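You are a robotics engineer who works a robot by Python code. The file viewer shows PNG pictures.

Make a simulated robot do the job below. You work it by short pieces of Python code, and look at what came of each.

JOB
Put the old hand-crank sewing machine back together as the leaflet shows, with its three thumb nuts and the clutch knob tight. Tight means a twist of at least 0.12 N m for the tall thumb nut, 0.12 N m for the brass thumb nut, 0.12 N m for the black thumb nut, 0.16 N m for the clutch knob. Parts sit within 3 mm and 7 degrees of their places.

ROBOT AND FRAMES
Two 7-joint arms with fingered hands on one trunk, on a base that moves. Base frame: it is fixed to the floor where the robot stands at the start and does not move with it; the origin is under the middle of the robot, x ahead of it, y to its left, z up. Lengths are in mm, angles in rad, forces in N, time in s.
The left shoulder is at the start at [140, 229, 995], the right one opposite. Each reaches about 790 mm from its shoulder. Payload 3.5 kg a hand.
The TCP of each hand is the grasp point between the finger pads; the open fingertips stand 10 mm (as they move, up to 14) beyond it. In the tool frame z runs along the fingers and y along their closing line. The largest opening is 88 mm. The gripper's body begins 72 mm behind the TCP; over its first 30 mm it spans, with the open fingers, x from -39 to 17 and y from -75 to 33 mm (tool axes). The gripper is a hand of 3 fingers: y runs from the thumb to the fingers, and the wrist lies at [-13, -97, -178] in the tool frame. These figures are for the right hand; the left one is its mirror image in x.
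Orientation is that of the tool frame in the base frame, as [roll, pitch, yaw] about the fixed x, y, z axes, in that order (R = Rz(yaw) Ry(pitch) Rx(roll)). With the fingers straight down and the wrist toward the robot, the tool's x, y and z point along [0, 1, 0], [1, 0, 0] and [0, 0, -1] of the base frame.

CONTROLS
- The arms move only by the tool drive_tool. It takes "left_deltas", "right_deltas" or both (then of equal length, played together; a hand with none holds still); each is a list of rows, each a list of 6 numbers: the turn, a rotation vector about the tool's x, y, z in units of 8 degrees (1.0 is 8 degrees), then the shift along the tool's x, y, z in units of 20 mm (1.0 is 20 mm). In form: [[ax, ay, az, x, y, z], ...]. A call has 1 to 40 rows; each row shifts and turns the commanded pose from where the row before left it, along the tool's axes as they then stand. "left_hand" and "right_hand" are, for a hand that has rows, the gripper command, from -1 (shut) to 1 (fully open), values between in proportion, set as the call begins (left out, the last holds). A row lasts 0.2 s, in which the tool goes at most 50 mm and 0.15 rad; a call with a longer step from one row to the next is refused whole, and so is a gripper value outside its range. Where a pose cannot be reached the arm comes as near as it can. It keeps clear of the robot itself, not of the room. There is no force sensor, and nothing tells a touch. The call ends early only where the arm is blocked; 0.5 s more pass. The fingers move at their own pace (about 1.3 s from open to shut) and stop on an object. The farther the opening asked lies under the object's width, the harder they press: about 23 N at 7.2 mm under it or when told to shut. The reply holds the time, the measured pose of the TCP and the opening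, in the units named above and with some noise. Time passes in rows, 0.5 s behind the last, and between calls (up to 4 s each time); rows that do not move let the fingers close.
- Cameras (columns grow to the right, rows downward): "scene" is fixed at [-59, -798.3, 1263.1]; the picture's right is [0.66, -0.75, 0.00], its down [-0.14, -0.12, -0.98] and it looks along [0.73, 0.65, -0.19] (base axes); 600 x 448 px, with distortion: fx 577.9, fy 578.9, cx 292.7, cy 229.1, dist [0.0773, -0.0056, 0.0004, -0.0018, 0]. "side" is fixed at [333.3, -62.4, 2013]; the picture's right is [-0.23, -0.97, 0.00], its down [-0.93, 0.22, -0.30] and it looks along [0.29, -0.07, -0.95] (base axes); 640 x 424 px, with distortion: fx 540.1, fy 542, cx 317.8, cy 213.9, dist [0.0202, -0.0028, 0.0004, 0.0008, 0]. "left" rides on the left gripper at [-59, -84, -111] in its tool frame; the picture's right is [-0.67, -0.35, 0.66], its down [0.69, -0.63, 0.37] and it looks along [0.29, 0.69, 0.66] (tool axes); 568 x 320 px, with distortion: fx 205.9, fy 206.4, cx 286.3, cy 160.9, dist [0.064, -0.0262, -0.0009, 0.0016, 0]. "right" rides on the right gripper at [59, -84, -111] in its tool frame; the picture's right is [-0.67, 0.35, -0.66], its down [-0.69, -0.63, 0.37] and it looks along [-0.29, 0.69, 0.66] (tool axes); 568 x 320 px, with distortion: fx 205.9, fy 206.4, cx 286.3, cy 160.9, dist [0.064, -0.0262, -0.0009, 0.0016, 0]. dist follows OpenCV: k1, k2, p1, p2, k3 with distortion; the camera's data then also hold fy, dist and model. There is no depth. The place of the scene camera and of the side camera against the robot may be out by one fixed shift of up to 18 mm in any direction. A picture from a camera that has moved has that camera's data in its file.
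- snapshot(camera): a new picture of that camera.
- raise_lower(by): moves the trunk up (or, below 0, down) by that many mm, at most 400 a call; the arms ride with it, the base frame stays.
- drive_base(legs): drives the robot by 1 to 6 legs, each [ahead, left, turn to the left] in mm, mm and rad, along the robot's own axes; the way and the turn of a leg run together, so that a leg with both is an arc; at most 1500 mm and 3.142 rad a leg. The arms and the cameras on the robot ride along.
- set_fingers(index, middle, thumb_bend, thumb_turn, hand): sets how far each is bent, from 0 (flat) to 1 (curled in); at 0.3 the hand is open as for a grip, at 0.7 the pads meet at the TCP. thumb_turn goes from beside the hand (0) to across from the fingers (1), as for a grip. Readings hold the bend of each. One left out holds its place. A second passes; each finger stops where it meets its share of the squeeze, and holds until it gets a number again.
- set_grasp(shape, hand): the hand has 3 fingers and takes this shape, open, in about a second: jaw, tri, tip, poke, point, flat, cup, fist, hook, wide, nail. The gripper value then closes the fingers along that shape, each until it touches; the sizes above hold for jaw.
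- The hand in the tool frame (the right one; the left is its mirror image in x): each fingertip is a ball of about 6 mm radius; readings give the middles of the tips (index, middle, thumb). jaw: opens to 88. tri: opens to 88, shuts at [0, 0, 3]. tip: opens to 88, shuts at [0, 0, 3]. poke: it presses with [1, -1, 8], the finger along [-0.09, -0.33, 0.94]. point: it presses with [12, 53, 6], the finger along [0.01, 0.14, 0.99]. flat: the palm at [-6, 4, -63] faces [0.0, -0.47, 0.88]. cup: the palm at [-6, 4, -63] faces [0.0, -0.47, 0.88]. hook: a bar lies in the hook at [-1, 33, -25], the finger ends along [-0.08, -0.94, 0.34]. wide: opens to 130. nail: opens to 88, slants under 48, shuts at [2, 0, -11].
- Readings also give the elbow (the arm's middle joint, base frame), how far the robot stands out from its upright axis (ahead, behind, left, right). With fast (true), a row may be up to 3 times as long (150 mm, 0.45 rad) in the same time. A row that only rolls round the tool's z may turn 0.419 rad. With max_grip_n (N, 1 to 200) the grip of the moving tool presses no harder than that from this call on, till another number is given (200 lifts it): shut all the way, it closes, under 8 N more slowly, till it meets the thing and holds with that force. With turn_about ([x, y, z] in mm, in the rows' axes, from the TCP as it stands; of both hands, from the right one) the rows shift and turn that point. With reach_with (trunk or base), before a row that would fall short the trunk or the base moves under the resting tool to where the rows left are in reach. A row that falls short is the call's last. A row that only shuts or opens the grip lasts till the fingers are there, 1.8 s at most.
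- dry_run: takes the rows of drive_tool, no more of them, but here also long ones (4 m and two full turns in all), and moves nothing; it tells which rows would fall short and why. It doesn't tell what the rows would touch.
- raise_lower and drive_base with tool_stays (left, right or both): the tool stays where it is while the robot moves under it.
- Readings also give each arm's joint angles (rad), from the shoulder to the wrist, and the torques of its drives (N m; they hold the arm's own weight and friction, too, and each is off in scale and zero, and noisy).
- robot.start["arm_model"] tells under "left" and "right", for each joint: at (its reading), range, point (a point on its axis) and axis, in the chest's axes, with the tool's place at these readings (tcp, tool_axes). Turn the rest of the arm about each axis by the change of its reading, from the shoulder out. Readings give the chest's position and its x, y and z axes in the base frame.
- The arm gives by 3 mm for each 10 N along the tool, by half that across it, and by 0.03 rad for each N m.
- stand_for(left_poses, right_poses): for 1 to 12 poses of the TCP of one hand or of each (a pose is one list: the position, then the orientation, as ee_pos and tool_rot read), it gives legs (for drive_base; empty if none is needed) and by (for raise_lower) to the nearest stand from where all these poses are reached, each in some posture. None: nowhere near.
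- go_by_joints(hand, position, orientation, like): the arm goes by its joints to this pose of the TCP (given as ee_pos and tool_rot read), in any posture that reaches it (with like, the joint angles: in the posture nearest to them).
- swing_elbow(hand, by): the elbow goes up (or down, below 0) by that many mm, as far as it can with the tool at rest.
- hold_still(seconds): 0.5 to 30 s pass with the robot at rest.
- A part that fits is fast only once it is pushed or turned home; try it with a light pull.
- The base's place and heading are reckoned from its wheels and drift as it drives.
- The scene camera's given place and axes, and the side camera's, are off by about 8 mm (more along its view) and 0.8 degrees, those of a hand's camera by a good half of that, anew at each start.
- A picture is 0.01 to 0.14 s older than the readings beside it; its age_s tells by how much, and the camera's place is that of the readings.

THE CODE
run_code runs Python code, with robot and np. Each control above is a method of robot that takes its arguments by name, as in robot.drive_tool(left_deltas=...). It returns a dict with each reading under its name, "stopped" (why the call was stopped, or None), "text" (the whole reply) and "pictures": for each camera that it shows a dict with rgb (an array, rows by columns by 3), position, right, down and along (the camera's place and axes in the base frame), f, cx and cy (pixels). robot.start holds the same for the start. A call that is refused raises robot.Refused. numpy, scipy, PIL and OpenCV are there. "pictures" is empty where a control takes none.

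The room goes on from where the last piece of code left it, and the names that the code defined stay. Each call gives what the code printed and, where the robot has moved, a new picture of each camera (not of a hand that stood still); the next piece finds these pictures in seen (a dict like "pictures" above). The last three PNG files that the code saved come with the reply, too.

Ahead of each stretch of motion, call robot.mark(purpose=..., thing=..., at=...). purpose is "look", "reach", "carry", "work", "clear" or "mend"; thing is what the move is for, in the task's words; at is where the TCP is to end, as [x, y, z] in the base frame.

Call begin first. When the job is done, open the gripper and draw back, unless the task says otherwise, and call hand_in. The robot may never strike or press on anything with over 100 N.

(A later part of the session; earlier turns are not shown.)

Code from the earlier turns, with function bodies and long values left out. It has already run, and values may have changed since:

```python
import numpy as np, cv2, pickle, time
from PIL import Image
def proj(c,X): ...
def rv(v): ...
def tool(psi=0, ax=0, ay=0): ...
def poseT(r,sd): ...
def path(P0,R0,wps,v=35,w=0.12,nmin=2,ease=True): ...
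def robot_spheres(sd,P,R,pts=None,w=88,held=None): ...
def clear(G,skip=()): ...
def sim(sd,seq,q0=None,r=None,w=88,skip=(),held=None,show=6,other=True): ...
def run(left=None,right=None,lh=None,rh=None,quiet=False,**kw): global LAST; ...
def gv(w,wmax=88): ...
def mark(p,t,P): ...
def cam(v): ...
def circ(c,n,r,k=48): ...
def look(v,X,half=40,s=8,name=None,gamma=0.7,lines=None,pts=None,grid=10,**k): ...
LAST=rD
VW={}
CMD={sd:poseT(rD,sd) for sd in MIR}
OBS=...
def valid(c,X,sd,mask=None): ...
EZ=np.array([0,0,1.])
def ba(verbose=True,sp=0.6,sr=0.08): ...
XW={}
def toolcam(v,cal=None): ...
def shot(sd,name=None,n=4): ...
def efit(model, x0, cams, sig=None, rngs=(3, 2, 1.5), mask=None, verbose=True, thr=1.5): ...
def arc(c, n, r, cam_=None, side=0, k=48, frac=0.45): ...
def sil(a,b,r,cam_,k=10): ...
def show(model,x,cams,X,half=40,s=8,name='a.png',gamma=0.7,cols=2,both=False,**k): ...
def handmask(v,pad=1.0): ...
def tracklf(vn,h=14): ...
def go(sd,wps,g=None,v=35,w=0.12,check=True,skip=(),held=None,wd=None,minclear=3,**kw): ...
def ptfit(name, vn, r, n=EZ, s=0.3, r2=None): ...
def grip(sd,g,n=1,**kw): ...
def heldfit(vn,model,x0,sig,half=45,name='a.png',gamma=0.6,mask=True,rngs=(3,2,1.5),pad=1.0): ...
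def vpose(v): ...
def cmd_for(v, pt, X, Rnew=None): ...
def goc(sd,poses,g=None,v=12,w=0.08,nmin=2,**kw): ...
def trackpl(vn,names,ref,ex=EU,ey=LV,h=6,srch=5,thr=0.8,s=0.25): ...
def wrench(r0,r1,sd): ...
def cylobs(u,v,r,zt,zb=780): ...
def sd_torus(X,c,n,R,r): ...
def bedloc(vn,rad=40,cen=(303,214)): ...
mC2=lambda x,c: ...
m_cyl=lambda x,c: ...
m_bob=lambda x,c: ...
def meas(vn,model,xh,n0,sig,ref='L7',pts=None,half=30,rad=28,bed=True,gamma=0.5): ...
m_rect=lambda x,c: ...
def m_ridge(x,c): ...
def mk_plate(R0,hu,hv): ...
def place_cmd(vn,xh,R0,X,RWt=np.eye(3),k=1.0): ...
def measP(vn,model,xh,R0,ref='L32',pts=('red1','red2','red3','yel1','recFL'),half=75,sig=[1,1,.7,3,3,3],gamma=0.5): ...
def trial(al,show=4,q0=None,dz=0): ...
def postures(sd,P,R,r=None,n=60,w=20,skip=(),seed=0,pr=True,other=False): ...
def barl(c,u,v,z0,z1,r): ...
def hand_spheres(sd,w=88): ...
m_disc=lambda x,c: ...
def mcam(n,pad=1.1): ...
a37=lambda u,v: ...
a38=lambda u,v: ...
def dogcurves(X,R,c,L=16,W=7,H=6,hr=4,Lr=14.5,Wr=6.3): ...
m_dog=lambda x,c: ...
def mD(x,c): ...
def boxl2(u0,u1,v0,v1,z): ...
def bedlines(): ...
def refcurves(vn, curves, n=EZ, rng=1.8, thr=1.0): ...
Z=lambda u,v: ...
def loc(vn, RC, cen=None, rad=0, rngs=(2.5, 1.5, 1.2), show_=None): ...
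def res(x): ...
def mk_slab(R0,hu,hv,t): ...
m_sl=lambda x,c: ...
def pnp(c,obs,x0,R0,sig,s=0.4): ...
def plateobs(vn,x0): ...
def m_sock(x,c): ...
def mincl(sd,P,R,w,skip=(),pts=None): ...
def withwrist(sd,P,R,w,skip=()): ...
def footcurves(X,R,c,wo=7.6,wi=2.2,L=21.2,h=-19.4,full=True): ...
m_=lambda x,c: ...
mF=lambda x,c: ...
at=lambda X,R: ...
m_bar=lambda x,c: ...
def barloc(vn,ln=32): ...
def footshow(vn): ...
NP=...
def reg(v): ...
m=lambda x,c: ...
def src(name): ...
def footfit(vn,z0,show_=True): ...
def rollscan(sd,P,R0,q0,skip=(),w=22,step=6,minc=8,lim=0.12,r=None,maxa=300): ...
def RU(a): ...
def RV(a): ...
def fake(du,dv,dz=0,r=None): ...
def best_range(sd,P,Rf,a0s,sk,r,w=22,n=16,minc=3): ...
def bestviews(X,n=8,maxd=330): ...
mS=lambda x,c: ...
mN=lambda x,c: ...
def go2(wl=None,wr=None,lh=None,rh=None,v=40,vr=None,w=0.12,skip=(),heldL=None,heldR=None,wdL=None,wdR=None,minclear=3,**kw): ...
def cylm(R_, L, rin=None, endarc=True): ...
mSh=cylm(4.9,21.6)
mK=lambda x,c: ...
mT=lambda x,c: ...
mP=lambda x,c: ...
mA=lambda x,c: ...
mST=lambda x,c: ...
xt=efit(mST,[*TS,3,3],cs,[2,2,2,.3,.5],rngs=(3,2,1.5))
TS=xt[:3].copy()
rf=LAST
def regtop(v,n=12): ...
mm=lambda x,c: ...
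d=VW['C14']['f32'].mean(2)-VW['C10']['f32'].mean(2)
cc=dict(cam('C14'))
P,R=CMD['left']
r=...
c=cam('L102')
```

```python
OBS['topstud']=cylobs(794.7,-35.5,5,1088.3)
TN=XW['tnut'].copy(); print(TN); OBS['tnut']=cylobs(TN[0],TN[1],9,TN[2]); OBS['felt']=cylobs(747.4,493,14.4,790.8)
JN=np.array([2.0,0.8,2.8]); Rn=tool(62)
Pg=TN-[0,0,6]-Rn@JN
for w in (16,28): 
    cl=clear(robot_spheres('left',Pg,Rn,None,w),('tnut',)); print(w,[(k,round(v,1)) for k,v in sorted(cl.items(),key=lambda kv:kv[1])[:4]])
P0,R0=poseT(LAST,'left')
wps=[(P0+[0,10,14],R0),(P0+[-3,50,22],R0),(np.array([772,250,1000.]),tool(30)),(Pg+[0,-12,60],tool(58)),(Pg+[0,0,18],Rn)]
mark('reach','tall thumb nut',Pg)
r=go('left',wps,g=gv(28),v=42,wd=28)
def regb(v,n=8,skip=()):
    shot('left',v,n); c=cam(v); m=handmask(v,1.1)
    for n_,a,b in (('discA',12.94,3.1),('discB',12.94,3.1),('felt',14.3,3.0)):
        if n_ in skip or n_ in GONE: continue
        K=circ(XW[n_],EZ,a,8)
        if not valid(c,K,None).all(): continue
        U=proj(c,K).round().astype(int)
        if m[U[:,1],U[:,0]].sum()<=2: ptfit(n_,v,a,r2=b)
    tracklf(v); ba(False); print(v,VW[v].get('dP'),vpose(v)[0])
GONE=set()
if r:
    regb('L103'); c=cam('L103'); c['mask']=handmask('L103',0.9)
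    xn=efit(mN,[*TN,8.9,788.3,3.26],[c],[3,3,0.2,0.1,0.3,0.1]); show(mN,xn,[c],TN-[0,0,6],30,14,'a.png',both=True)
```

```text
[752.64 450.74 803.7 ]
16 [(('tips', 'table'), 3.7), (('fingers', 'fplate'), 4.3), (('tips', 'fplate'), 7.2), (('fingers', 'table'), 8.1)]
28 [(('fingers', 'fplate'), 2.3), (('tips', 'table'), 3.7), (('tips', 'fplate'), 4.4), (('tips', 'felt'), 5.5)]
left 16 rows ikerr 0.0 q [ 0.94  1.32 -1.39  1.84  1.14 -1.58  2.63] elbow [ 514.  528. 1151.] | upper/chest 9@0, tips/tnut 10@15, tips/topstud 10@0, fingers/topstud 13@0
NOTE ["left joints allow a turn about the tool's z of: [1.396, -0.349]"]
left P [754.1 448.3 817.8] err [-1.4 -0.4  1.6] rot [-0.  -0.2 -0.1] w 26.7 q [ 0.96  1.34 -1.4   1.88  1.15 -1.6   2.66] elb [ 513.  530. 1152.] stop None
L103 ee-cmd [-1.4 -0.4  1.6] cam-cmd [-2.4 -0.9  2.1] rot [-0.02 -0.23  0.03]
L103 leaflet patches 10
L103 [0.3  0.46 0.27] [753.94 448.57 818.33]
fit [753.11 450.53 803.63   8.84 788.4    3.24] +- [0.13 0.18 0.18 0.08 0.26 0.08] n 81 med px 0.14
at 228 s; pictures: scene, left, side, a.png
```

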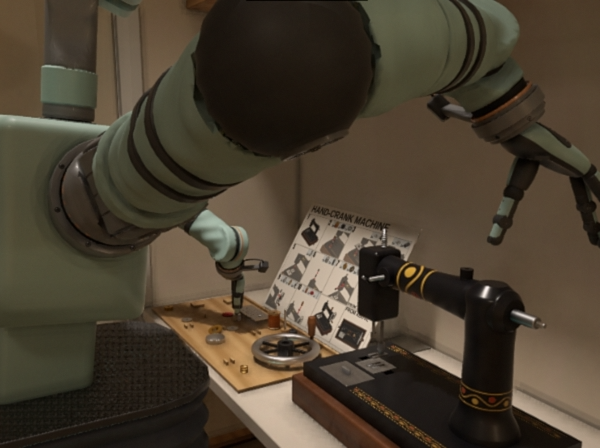

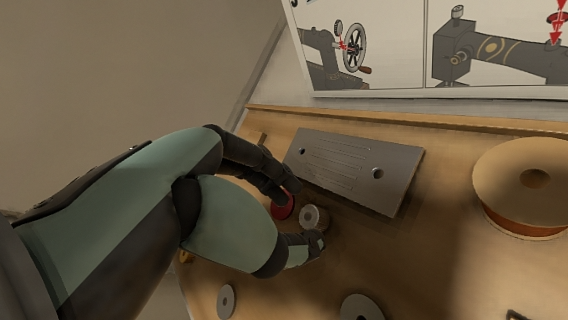

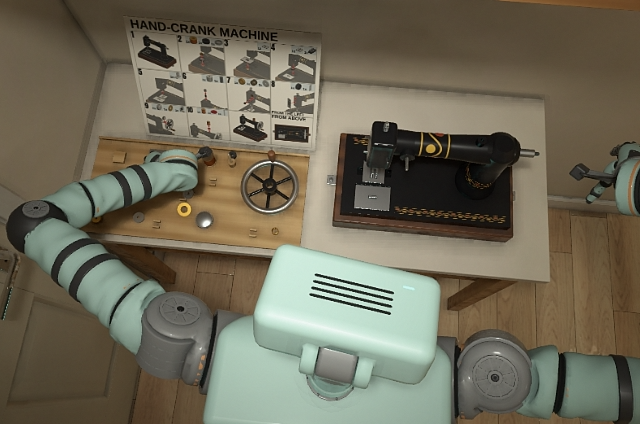

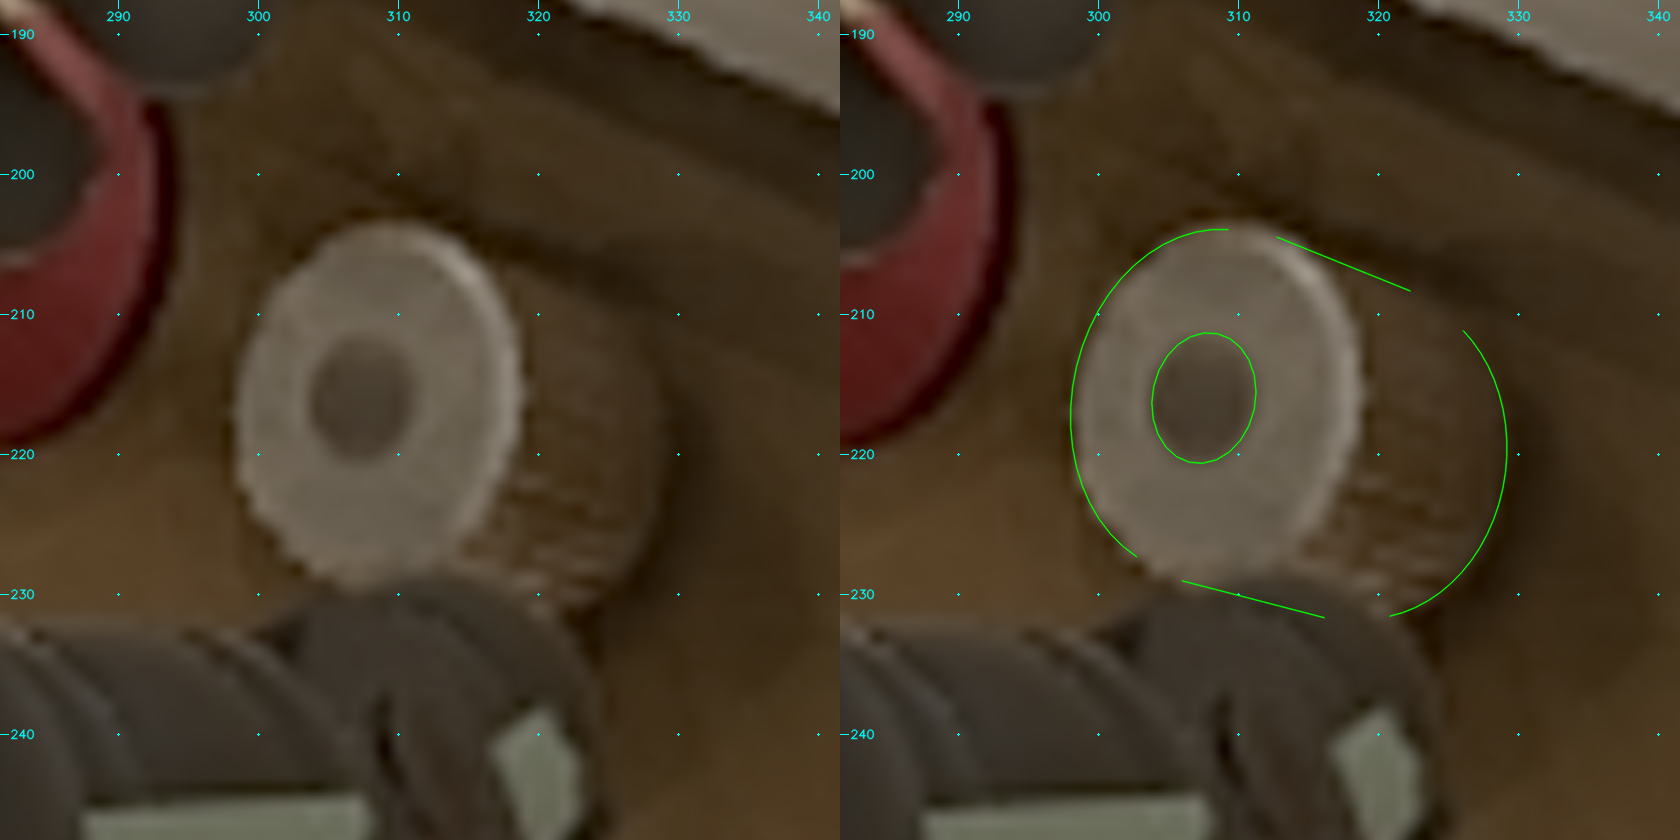

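```python
TN=xn[:3].copy(); OBS.pop('tnut',None)
Pg,Rg=cmd_for('L103',JN,TN-[0,0,6.0],Rn)
r=goc('left',[(Pg,Rg)],v=7,nmin=3,quiet=True)
shot('left','L104',8); c=toolcam('L104')
def nutm(R_,H,rh):
    def m(x,c):
        n=rv(np.radians([x[3],x[4],0]))@EZ; a=np.array(x[:3]); b=a+n*H
        return [circ(a,n,rh,24),arc(a,n,R_-0.4,c,-1),arc(b,n,R_-0.3,c,1,frac=0.35)]+sil(a,b,R_,c,10)
    return m
mNh=nutm(8.85,15.2,3.25)
P,R=vpose('L104'); x0=np.r_[R.T@(TN-P),0,0]; print(x0)
xh=heldfit('L104',mNh,x0,[2,2,0.5,.3,.3],half=30,pad=0.8); print(LAST['left_fingertips'])
e=xh[:3]-[JN[0],JN[1],-3.2]; print(e)
if np.abs(e).max()<1.6:
    r=grip('left',-1,1,max_grip_n=8); shot('left','L105',8); xh=heldfit('L105',mNh,xh,[2,2,0.5,3,3],half=30,pad=0.7,name='b.png')
```

```text
NOTE ["left joints allow a turn about the tool's z of: [6.283, -0.349]"]
L104 ee-cmd [-1.3 -0.2  2.2] cam-cmd [ 1.  -0.6  2.3] rot [-0.03 -0.4   0.11]
[ 3.33  0.3  -3.08  0.    0.  ]
fit [ 3.14  0.78 -2.95  0.01 -0.02] +- [0.26 0.32 0.45 0.3  0.29] n 72 med px 0.13
[[-4.8, 20.0, 3.9], [9.8, 20.0, 2.8], [0.0, -19.6, 3.0]]
[ 1.14 -0.02  0.25]
NOTE ["left joints allow a turn about the tool's z of: [6.283, -0.349]"]
left P [754.7 448.8 800.7] err [-1.4 -0.3  2.4] rot [-0.1 -0.4  0. ] w 9.1 q [ 0.93  1.3  -1.41  1.83  1.11 -1.57  2.66] elb [ 515.  526. 1140.] stop None
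tips [[-5.1, 8.5, 2.3], [10.5, 12.8, 3.2], [0.7, -12.0, 2.8]] [0.67, 0.64, 0.66, 1.0]
L105 ee-cmd [-1.4 -0.3  2.4] cam-cmd [ 0.9 -0.8  2.4] rot [-0.06 -0.42  0.1 ]
fit [ 4.23  0.82 -2.95  1.19 -1.21] +- [0.33 0.39 0.47 1.96 1.45] n 44 med px 0.13
at 230 s; pictures: scene, left, side, a.png, b.png
```

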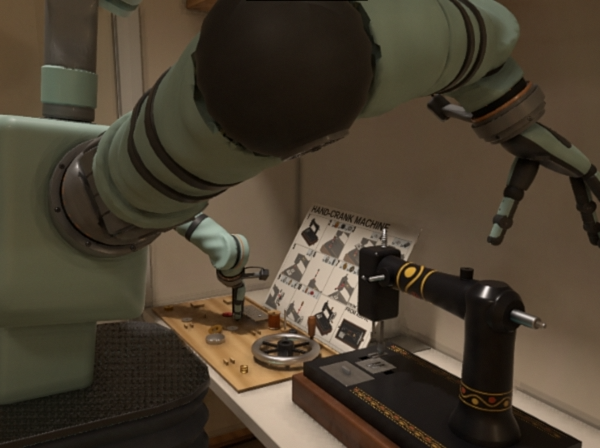

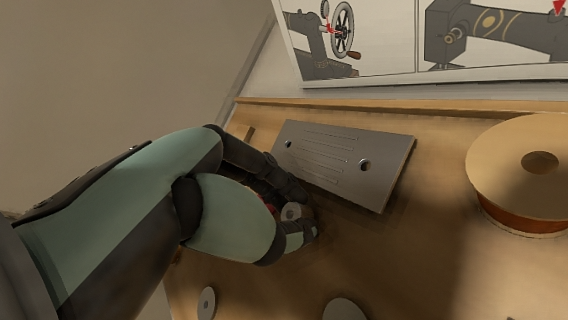

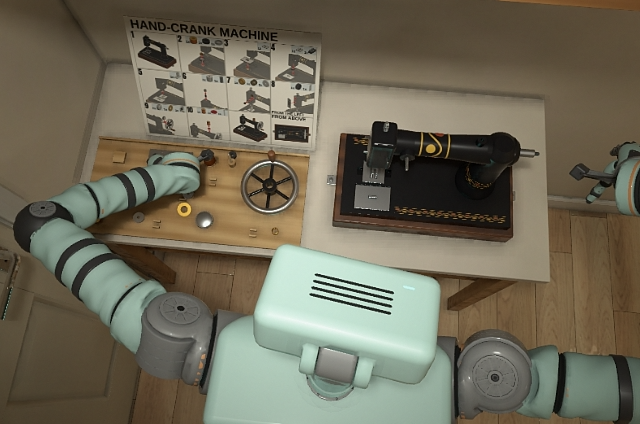

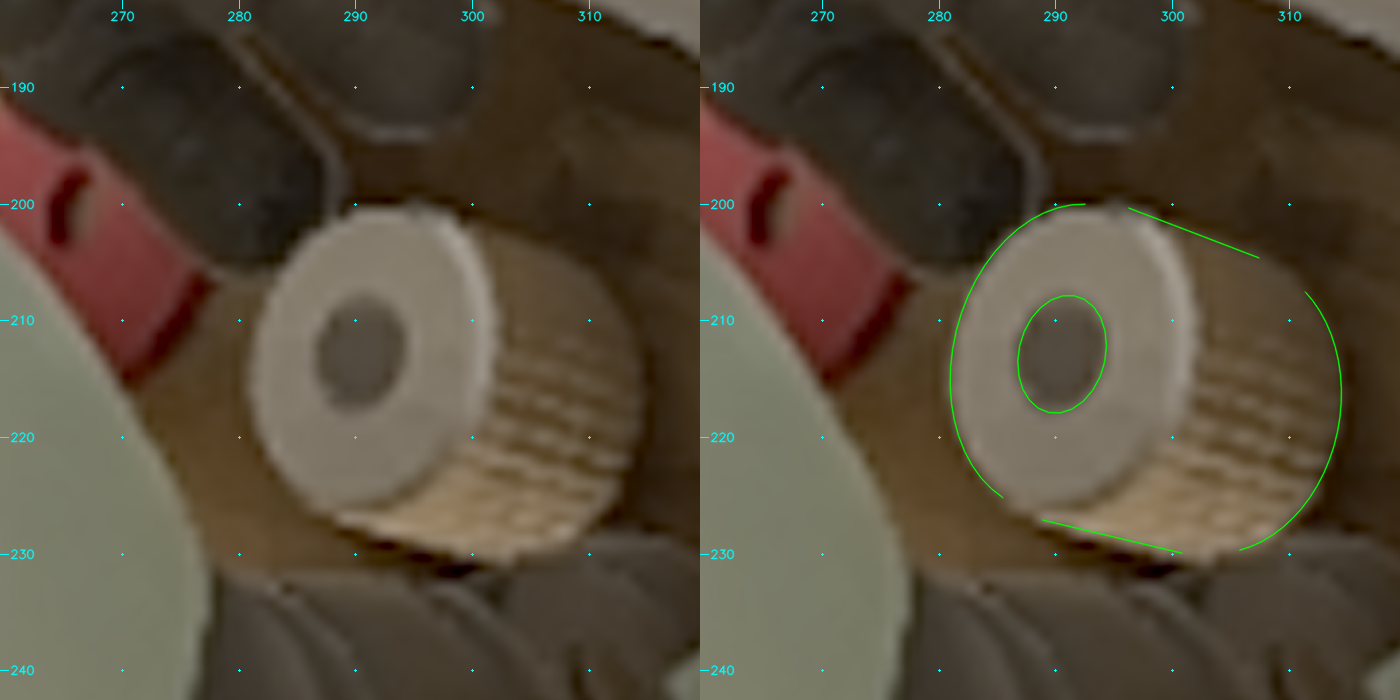

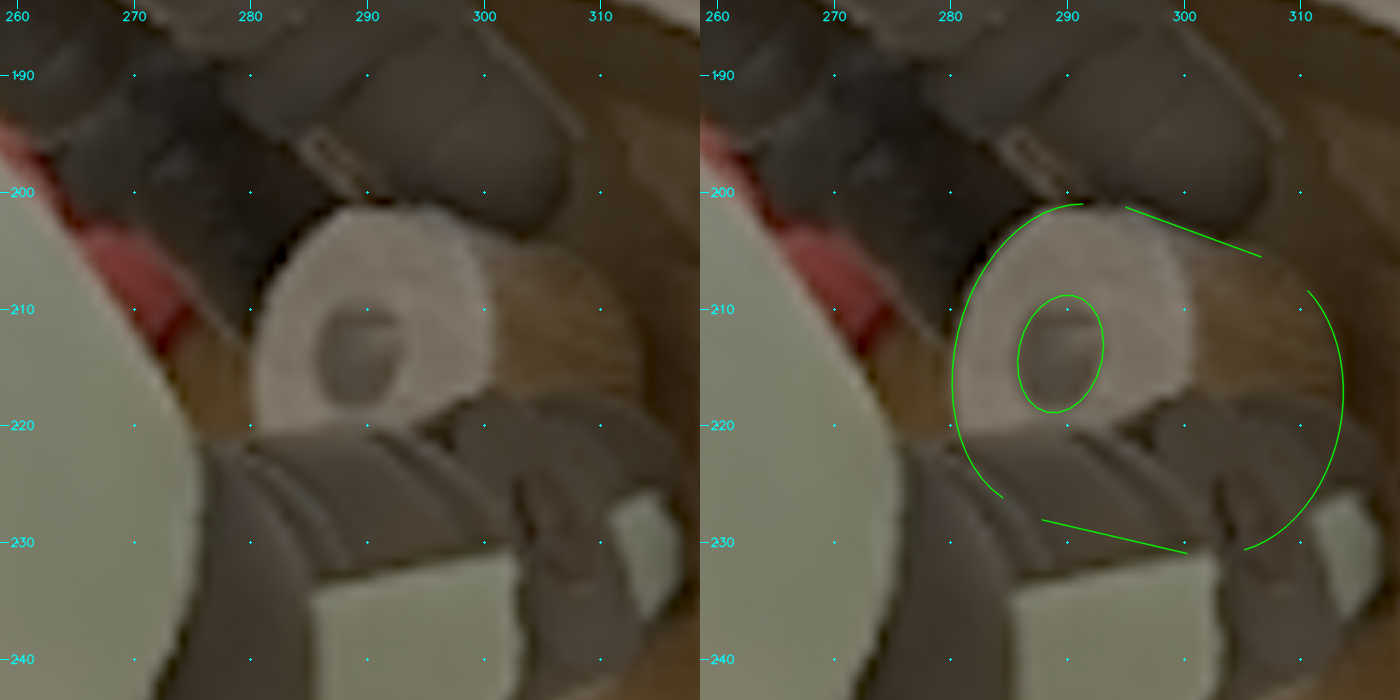

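```python
mark('carry','tall thumb nut',TS+[0,0,20])
P,R=CMD['left']
r=run(left=[(P+[0,0,6],R),(P+[0,-1,14],R),(P+[0,-3,24],R)]); print(r['left_fingertips'])
shot('left','L106',10); xh2=heldfit('L106',mNh,xh,[2,2,0.5,3,3],half=30,pad=0.7)
```

```text
NOTE ["left joints allow a turn about the tool's z of: [1.396, -0.349]"]
left P [753.4 446.9 825.3] err [-2.7  0.8  3. ] rot [ 0.  -0.5  0. ] w 9.9 q [ 0.96  1.35 -1.39  1.89  1.17 -1.62  2.66] elb [ 519.  533. 1154.] stop None
[[-5.1, 8.5, 2.3], [8.4, 12.7, 2.4], [-0.6, -11.2, 1.9]]
L106 ee-cmd [-2.7  0.8  3. ] cam-cmd [-1.4  1.3  2.9] rot [-0.03 -0.44 -0.02]
fit [ 5.08  1.3  -2.97  2.01 -2.76] +- [0.33 0.41 0.47 2.22 1.64] n 42 med px 0.14
at 231 s; pictures: scene, left, side, a.png
```

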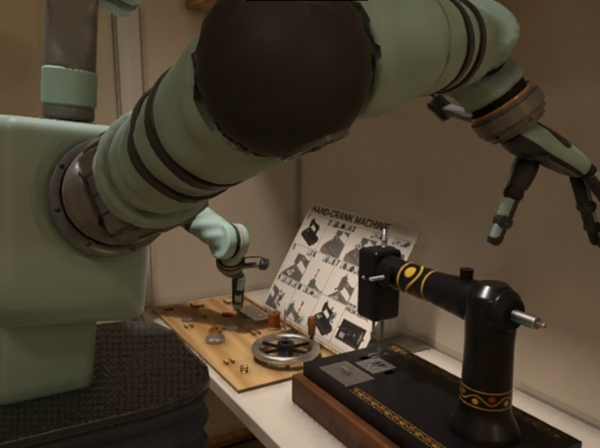

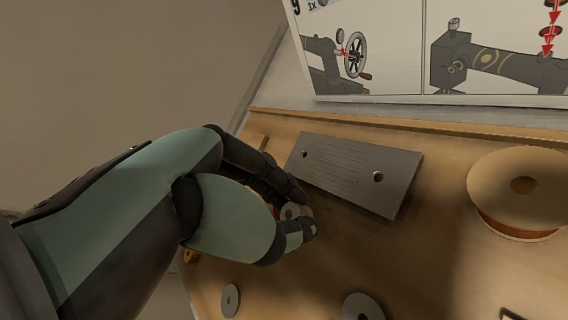

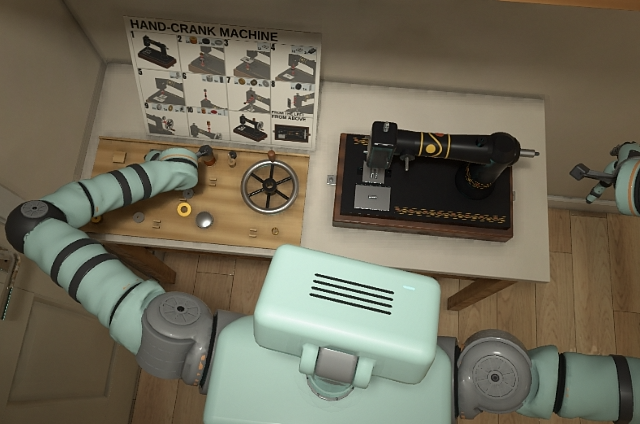

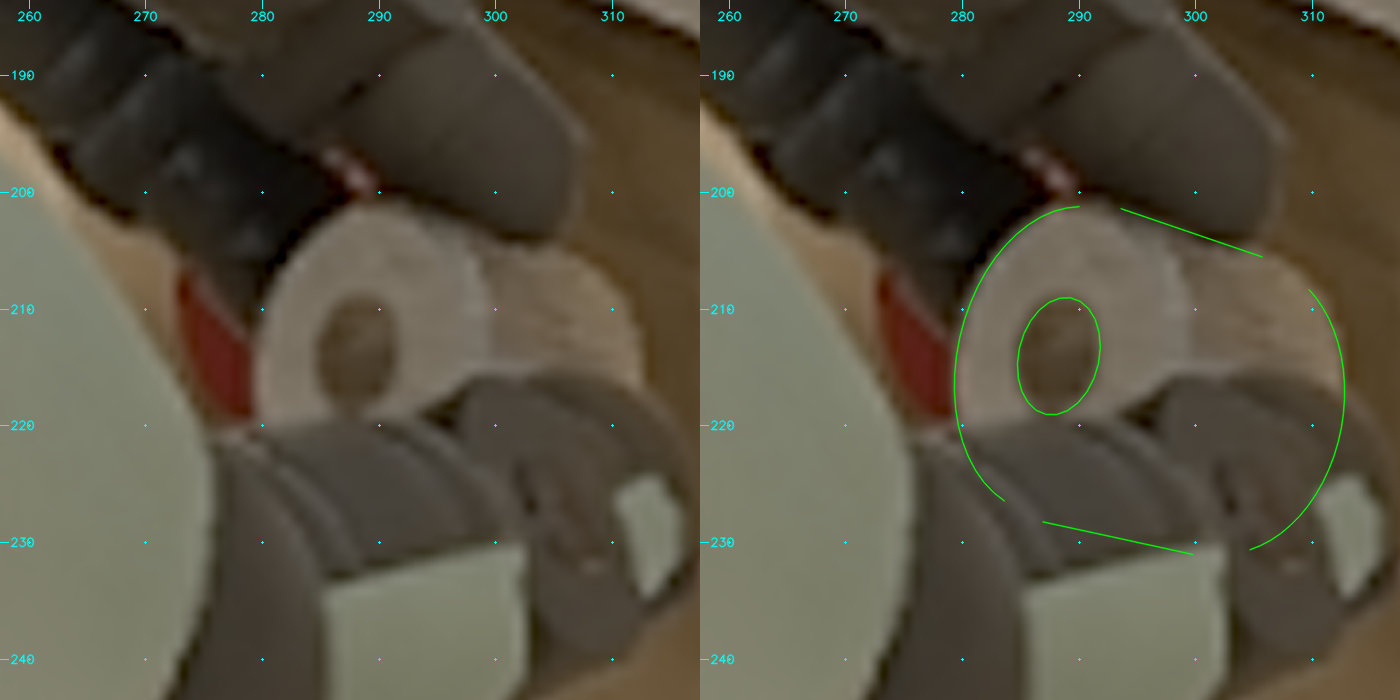

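```python
mark('mend','tall thumb nut: set down and grip it in the middle',TN+[0,0,-3])
P,R=CMD['left']; Pd=VW['L105']['cmd']['left'][0]-R@[0.9,0.3,0]
r=run(left=[(Pd+[0,0,14],R),(Pd+[0,0,5],R),(Pd+[0,0,0.3],R)],quiet=True)
r=grip('left',gv(25),1,max_grip_n=200)
shot('left','L107',8); xh=heldfit('L107',mNh,[5,1,-3,0,0],[3,3,0.5,.3,.3],half=30,pad=0.8,rngs=(5,3,1.5))
```

```text
NOTE ["left joints allow a turn about the tool's z of: [6.283, -0.349]"]
NOTE ["left joints allow a turn about the tool's z of: [6.283, -0.349]"]
left P [755.5 449.2 802.4] err [-1.2  0.8  3.8] rot [ 0.  -0.4  0.2] w 23.8 q [ 0.93  1.3  -1.4   1.83  1.11 -1.58  2.65] elb [ 515.  530. 1142.] stop None
tips [[-5.0, 17.7, 2.6], [9.7, 18.7, 3.6], [-0.7, -18.7, 2.8]] [0.59, 0.58, 0.6, 1.0]
L107 ee-cmd [-1.2  0.8  3.8] cam-cmd [-1.1 -0.2  2.5] rot [ 0.04 -0.23  0.15]
fit [ 4.27  0.41 -2.75  0.   -0.01] +- [0.27 0.34 0.46 0.3  0.29] n 65 med px 0.13
at 233 s; pictures: scene, left, side, a.png
```

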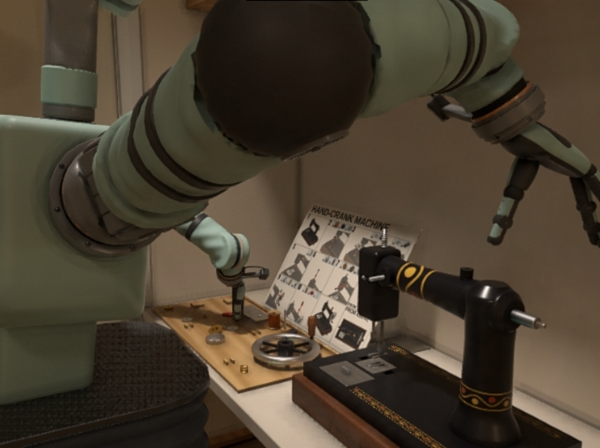

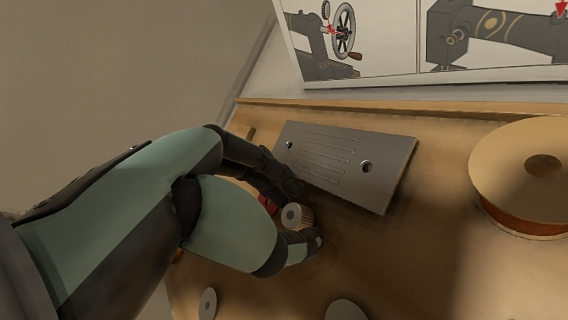

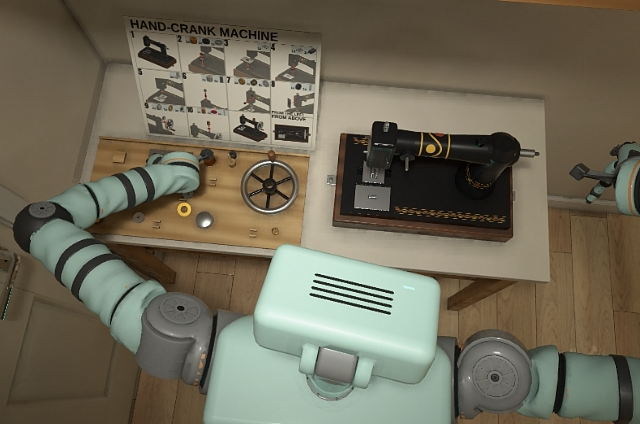

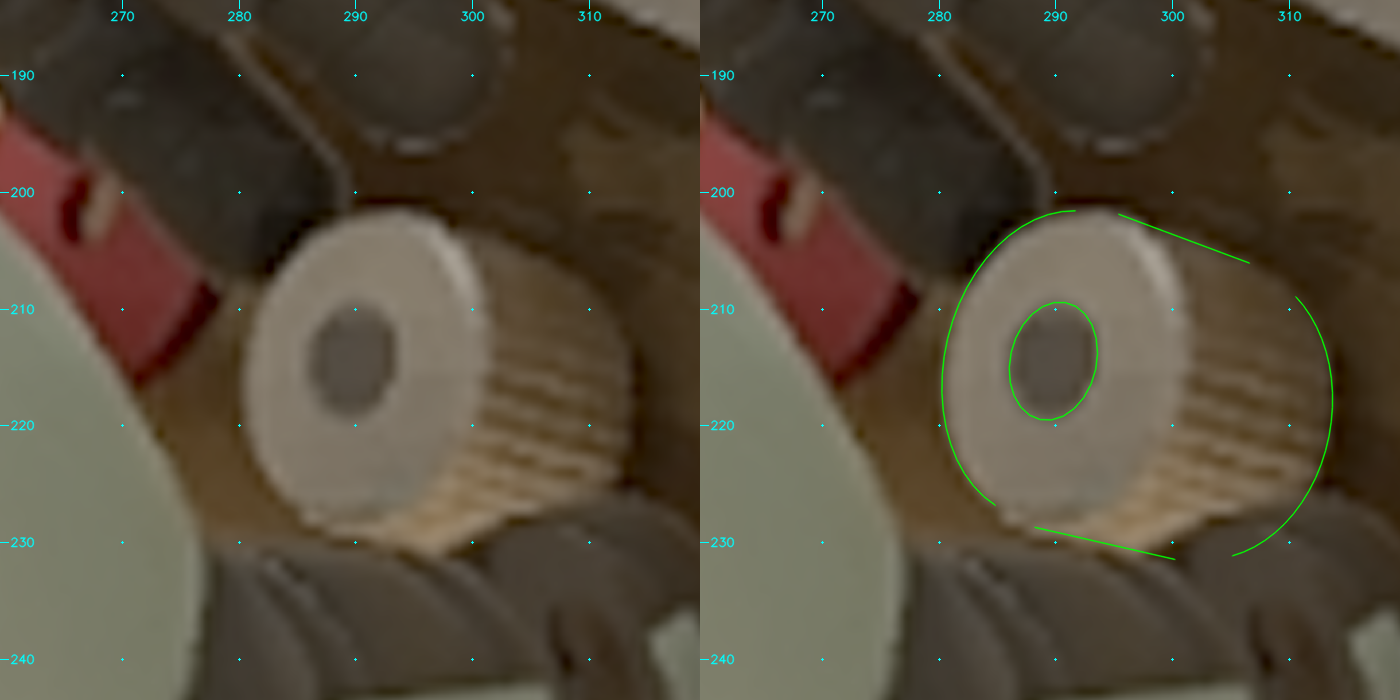

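```python
P,R=CMD['left']
r=run(left=[(P+R@[3.6,-0.2,0.4],R)],quiet=True)
shot('left','L108',8); xh=heldfit('L108',mNh,[0.7,0.6,-3.1,0,0],[3,3,0.5,.3,.3],half=30,pad=0.8,rngs=(4,3,1.5))
if -0.4<xh[0]<1.7:
    r=grip('left',-1,1,max_grip_n=8); shot('left','L109',8); xh=heldfit('L109',mNh,xh,[2,2,0.5,3,3],half=30,pad=0.7,name='b.png')
```

```text
NOTE ["left joints allow a turn about the tool's z of: [6.283, -0.349]"]
L108 ee-cmd [-1.2  1.2  2.2] cam-cmd [-2.1  0.7  2. ] rot [-0.03 -0.4   0.03]
fit [ 0.69  1.16 -2.91  0.02  0.  ] +- [0.25 0.31 0.45 0.29 0.29] n 78 med px 0.13
NOTE ["left joints allow a turn about the tool's z of: [6.283, -0.349]"]
left P [752.2 451.1 800.4] err [-1.2  1.2  2.2] rot [ 0.  -0.4  0.2] w 11.7 q [ 0.92  1.31 -1.4   1.84  1.11 -1.57  2.65] elb [ 516.  532. 1139.] stop None
tips [[-5.2, 13.0, 4.6], [9.0, 10.9, 4.4], [-0.4, -13.0, 2.6]] [0.64, 0.66, 0.64, 1.0]
L109 ee-cmd [-1.2  1.2  2.2] cam-cmd [-2.   0.6  2. ] rot [-0.02 -0.37  0.05]
fit [ 0.24  1.03 -2.78  1.62  0.18] +- [0.34 0.38 0.47 1.64 1.4 ] n 55 med px 0.13
at 235 s; pictures: scene, left, side, a.png, b.png
```

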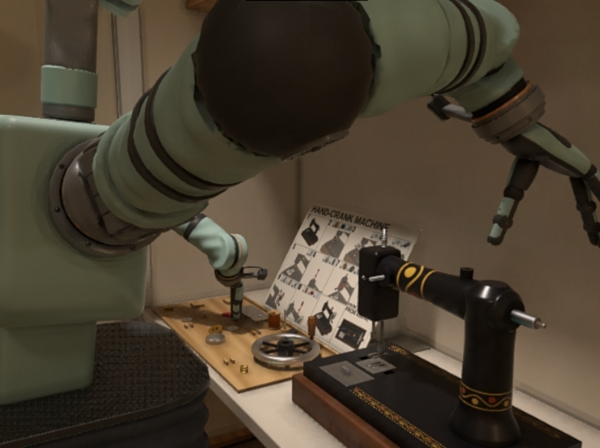

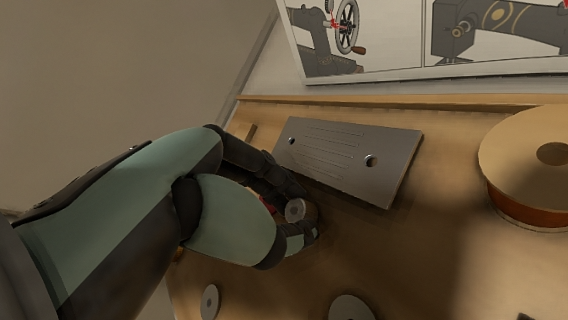

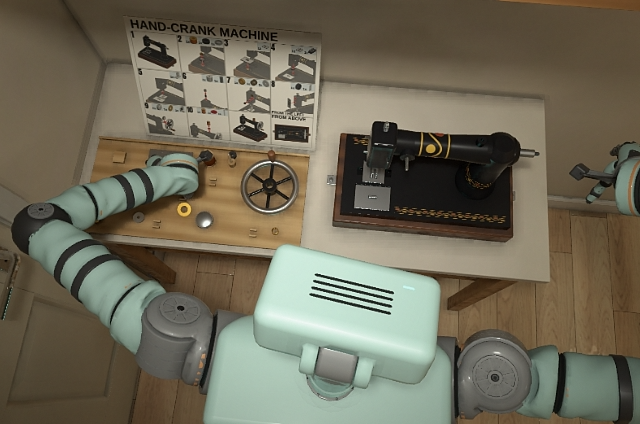

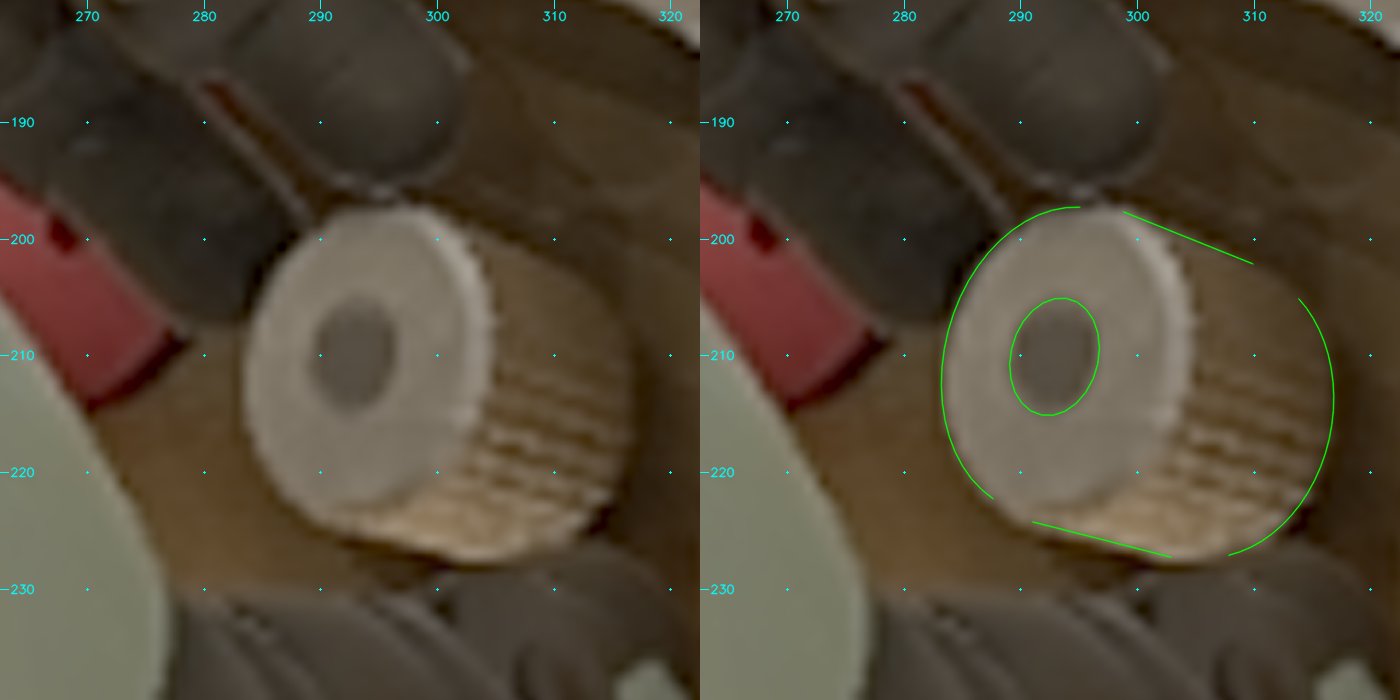

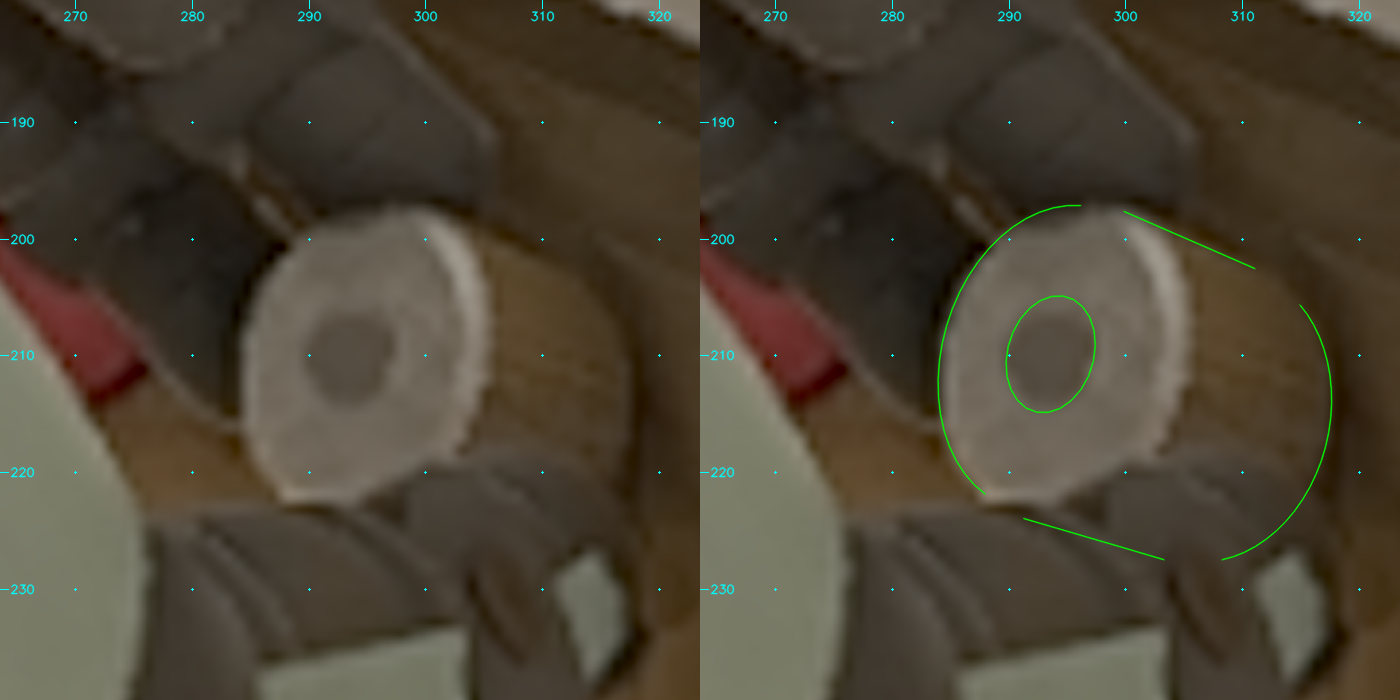

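```python
mark('carry','tall thumb nut',TS+[0,0,20])
P,R=CMD['left']
r=run(left=[(P+[0,0,7],R),(P+[0,-2,18],R),(P+[0,-6,32],R)]); print(r['left_fingertips'])
shot('left','L110',10); xh2=heldfit('L110',mNh,xh,[2,2,0.5,3,3],half=30,pad=0.7)
Rt=tool(42); Pt=TS+[0,0,5]-Rt@(xh2[:3]+[0,0,15.2])
P0,R0=poseT(LAST,'left')
wps=[(P0+[2,-30,60],R0),(np.array([775,200,1060.]),tool(50)),(Pt+[-3,45,18],Rt),(Pt,Rt)]
q,wo,Q=sim('left',path(P0,R0,wps,v=42),w=14); print(Q[::3].round(2)); print(rollscan('left',Pt-[0,0,8],Rt,q,skip=('topstud',)))
```

```text
NOTE ["left joints allow a turn about the tool's z of: [1.396, -0.349]"]
left P [751.1 444.8 834.9] err [-2.4  0.8  4.7] rot [ 0.  -0.4  0.2] w 12.0 q [ 0.99  1.36 -1.41  1.92  1.19 -1.63  2.67] elb [ 515.  533. 1162.] stop None
[[-6.1, 11.2, 2.7], [9.5, 10.1, 4.1], [-0.4, -13.0, 2.6]]
L110 ee-cmd [-2.4  0.8  4.7] cam-cmd [-0.3  0.8  3.4] rot [-0.02 -0.42  0.11]
fit [ 0.12  1.11 -2.73  2.16  0.43] +- [0.29 0.35 0.47 1.52 1.22] n 57 med px 0.11
left 16 rows ikerr 0.1 q [ 2.13  0.28 -1.6   1.28  2.27 -2.12  2.84] elbow [ 630.  180. 1325.] | upper/chest -6@15, tips/topstud 10@15, fingers/topstud 16@15, tips/head 40@15, fingers/head 45@15, tips/marm 46@15
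[[ 1.03  1.37 -1.39  1.95  1.26 -1.69  2.68]
 [ 1.26  1.35 -1.35  2.12  1.61 -2.02  2.83]
 [ 1.73  1.16 -1.58  2.1   1.93 -2.1   2.97]
 [ 2.03  0.88 -1.69  1.93  2.13 -2.04  2.95]
 [ 2.14  0.56 -1.62  1.59  2.27 -2.1   2.89]
 [ 2.13  0.28 -1.6   1.28  2.27 -2.12  2.84]]
[(-24, 'ik', array([ 2.35,  0.06, -2.07,  0.98,  2.79, -2.01,  2.91])), (192, 'ik', array([ 1.77,  0.06, -0.68,  0.39,  2.79, -2.64, -0.65]))]
at 236 s; pictures: scene, left, side, a.png
```

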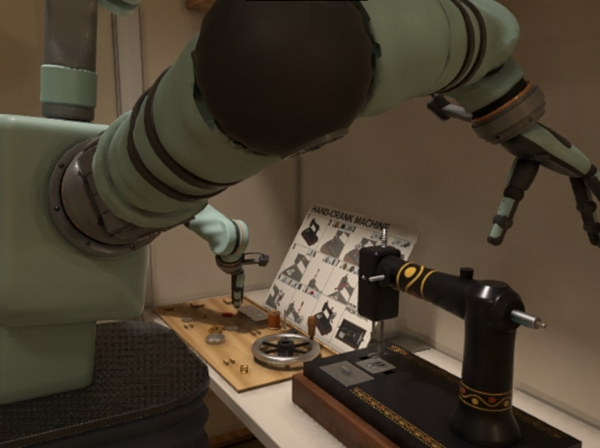

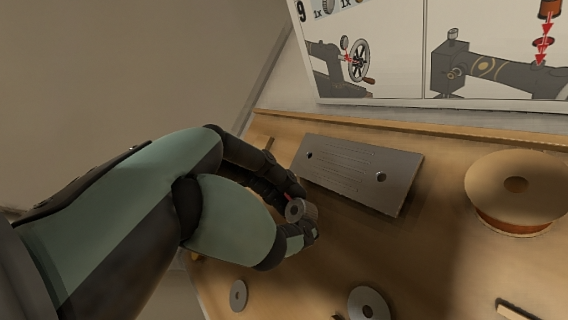

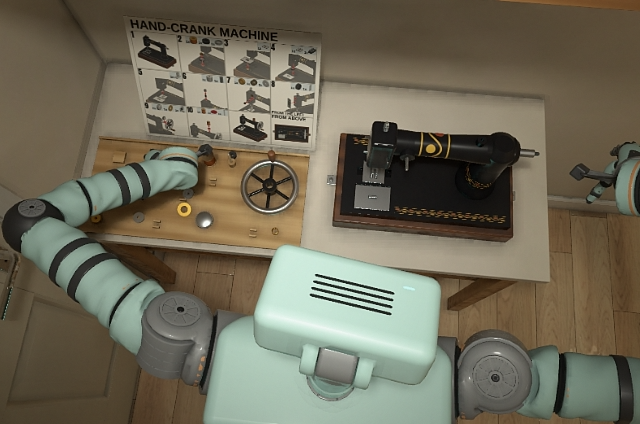

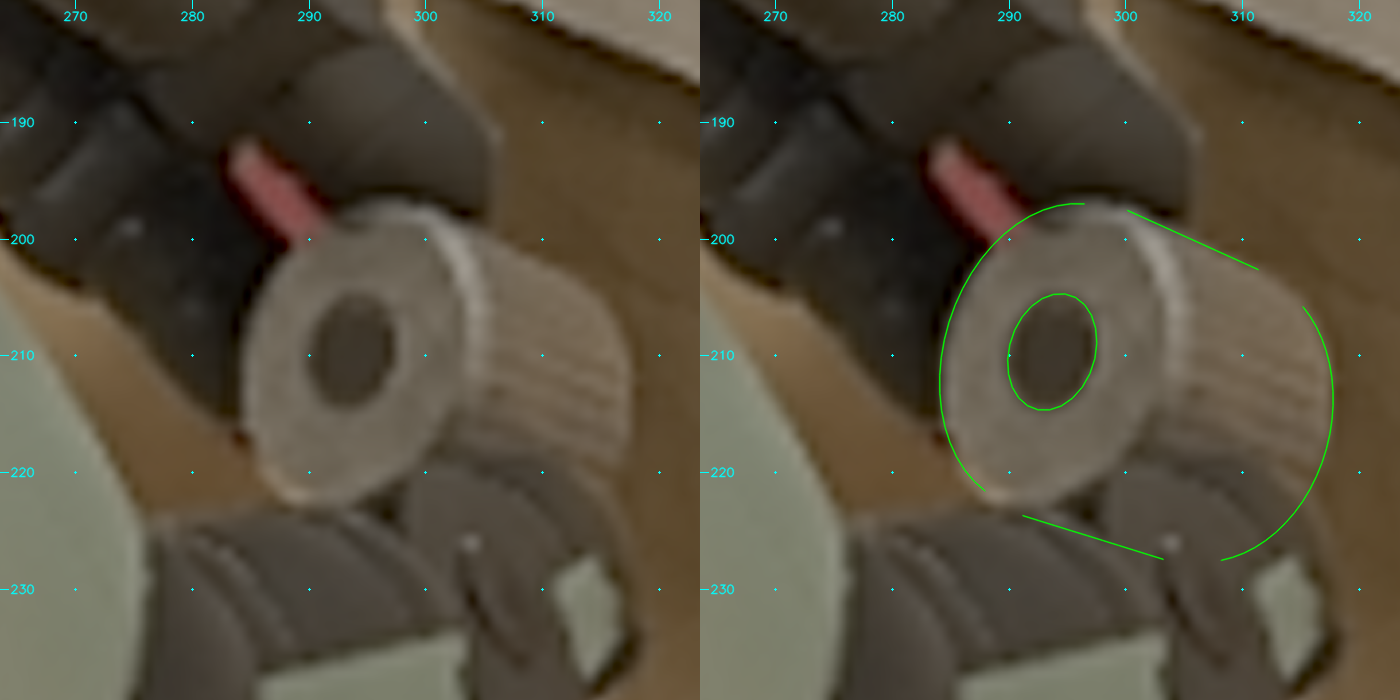

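```python
Rt=tool(30); Pt=TS+[0,0,5]-Rt@(xh2[:3]+[0,-0.4,15.2])
held=np.array([[0,1,4,9.5]])
wps=[(P0+[2,-30,60],tool(54)),(np.array([775,200,1060.]),tool(32)),(Pt+[-3,45,18],Rt),(Pt,Rt)]
r=go('left',wps,v=40,held=held,wd=12)
print(r['left_fingertips']); regtop('L111'); shot('scene','C15',12)
xh=heldfit('L111',mNh,xh2,[1,1,0.5,3,3],half=30,pad=0.7)
P,R=vpose('L111'); nb=lambda x,H=15.2: x[:3]+rv(np.radians([x[3],x[4],0]))@[0,0,H]
print('bottom',P+R@nb(xh),TS)
c=cam('L111'); mm=lambda x,c: mST(xt,c)+[np.array(l)@R.T+P for l in mNh(xh,toolcam('L111'))]
show(mm,None,[c],TS,26,15,'b.png',both=True,gamma=0.5,sharp=0.6)
```

```text
left 16 rows ikerr 0.0 q [ 1.95  0.34 -1.35  1.4   2.08 -2.27  2.76] elbow [ 652.  209. 1284.] | upper/chest 2@15, held/topstud 4@15, tips/topstud 10@15, fingers/topstud 16@15
NOTE ["left joints allow a turn about the tool's z of: [3.142, -0.524]"]
left P [ 793.4  -35.4 1104.8] err [-2.3  0.8  1.4] rot [-0.1 -0.1  0.1] w 11.5 q [ 1.97  0.35 -1.37  1.44  2.1  -2.25  2.79] elb [ 654.  214. 1292.] stop None
[[-6.1, 11.2, 2.7], [8.6, 9.1, 3.1], [0.5, -11.6, 2.3]]
L111 ee-cmd [-2.3  0.8  1.4] cam-cmd [-2.2 -0.2  2. ] rot [-0.01  0.   -0.  ]
L111 tracked ['spBR', 'spBL2']
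L111 leaflet patches 1
L111 [ 0.4   0.18 -0.21] [ 793.82  -35.76 1104.88]
fit [-0.84  1.45 -2.61  1.31 -0.15] +- [0.29 0.36 0.45 1.62 1.38] n 61 med px 0.20
bottom [ 795.23  -35.97 1092.3 ] [ 794.7   -35.53 1088.21]
at 240 s; pictures: scene, left, side, a.png, b.png
```

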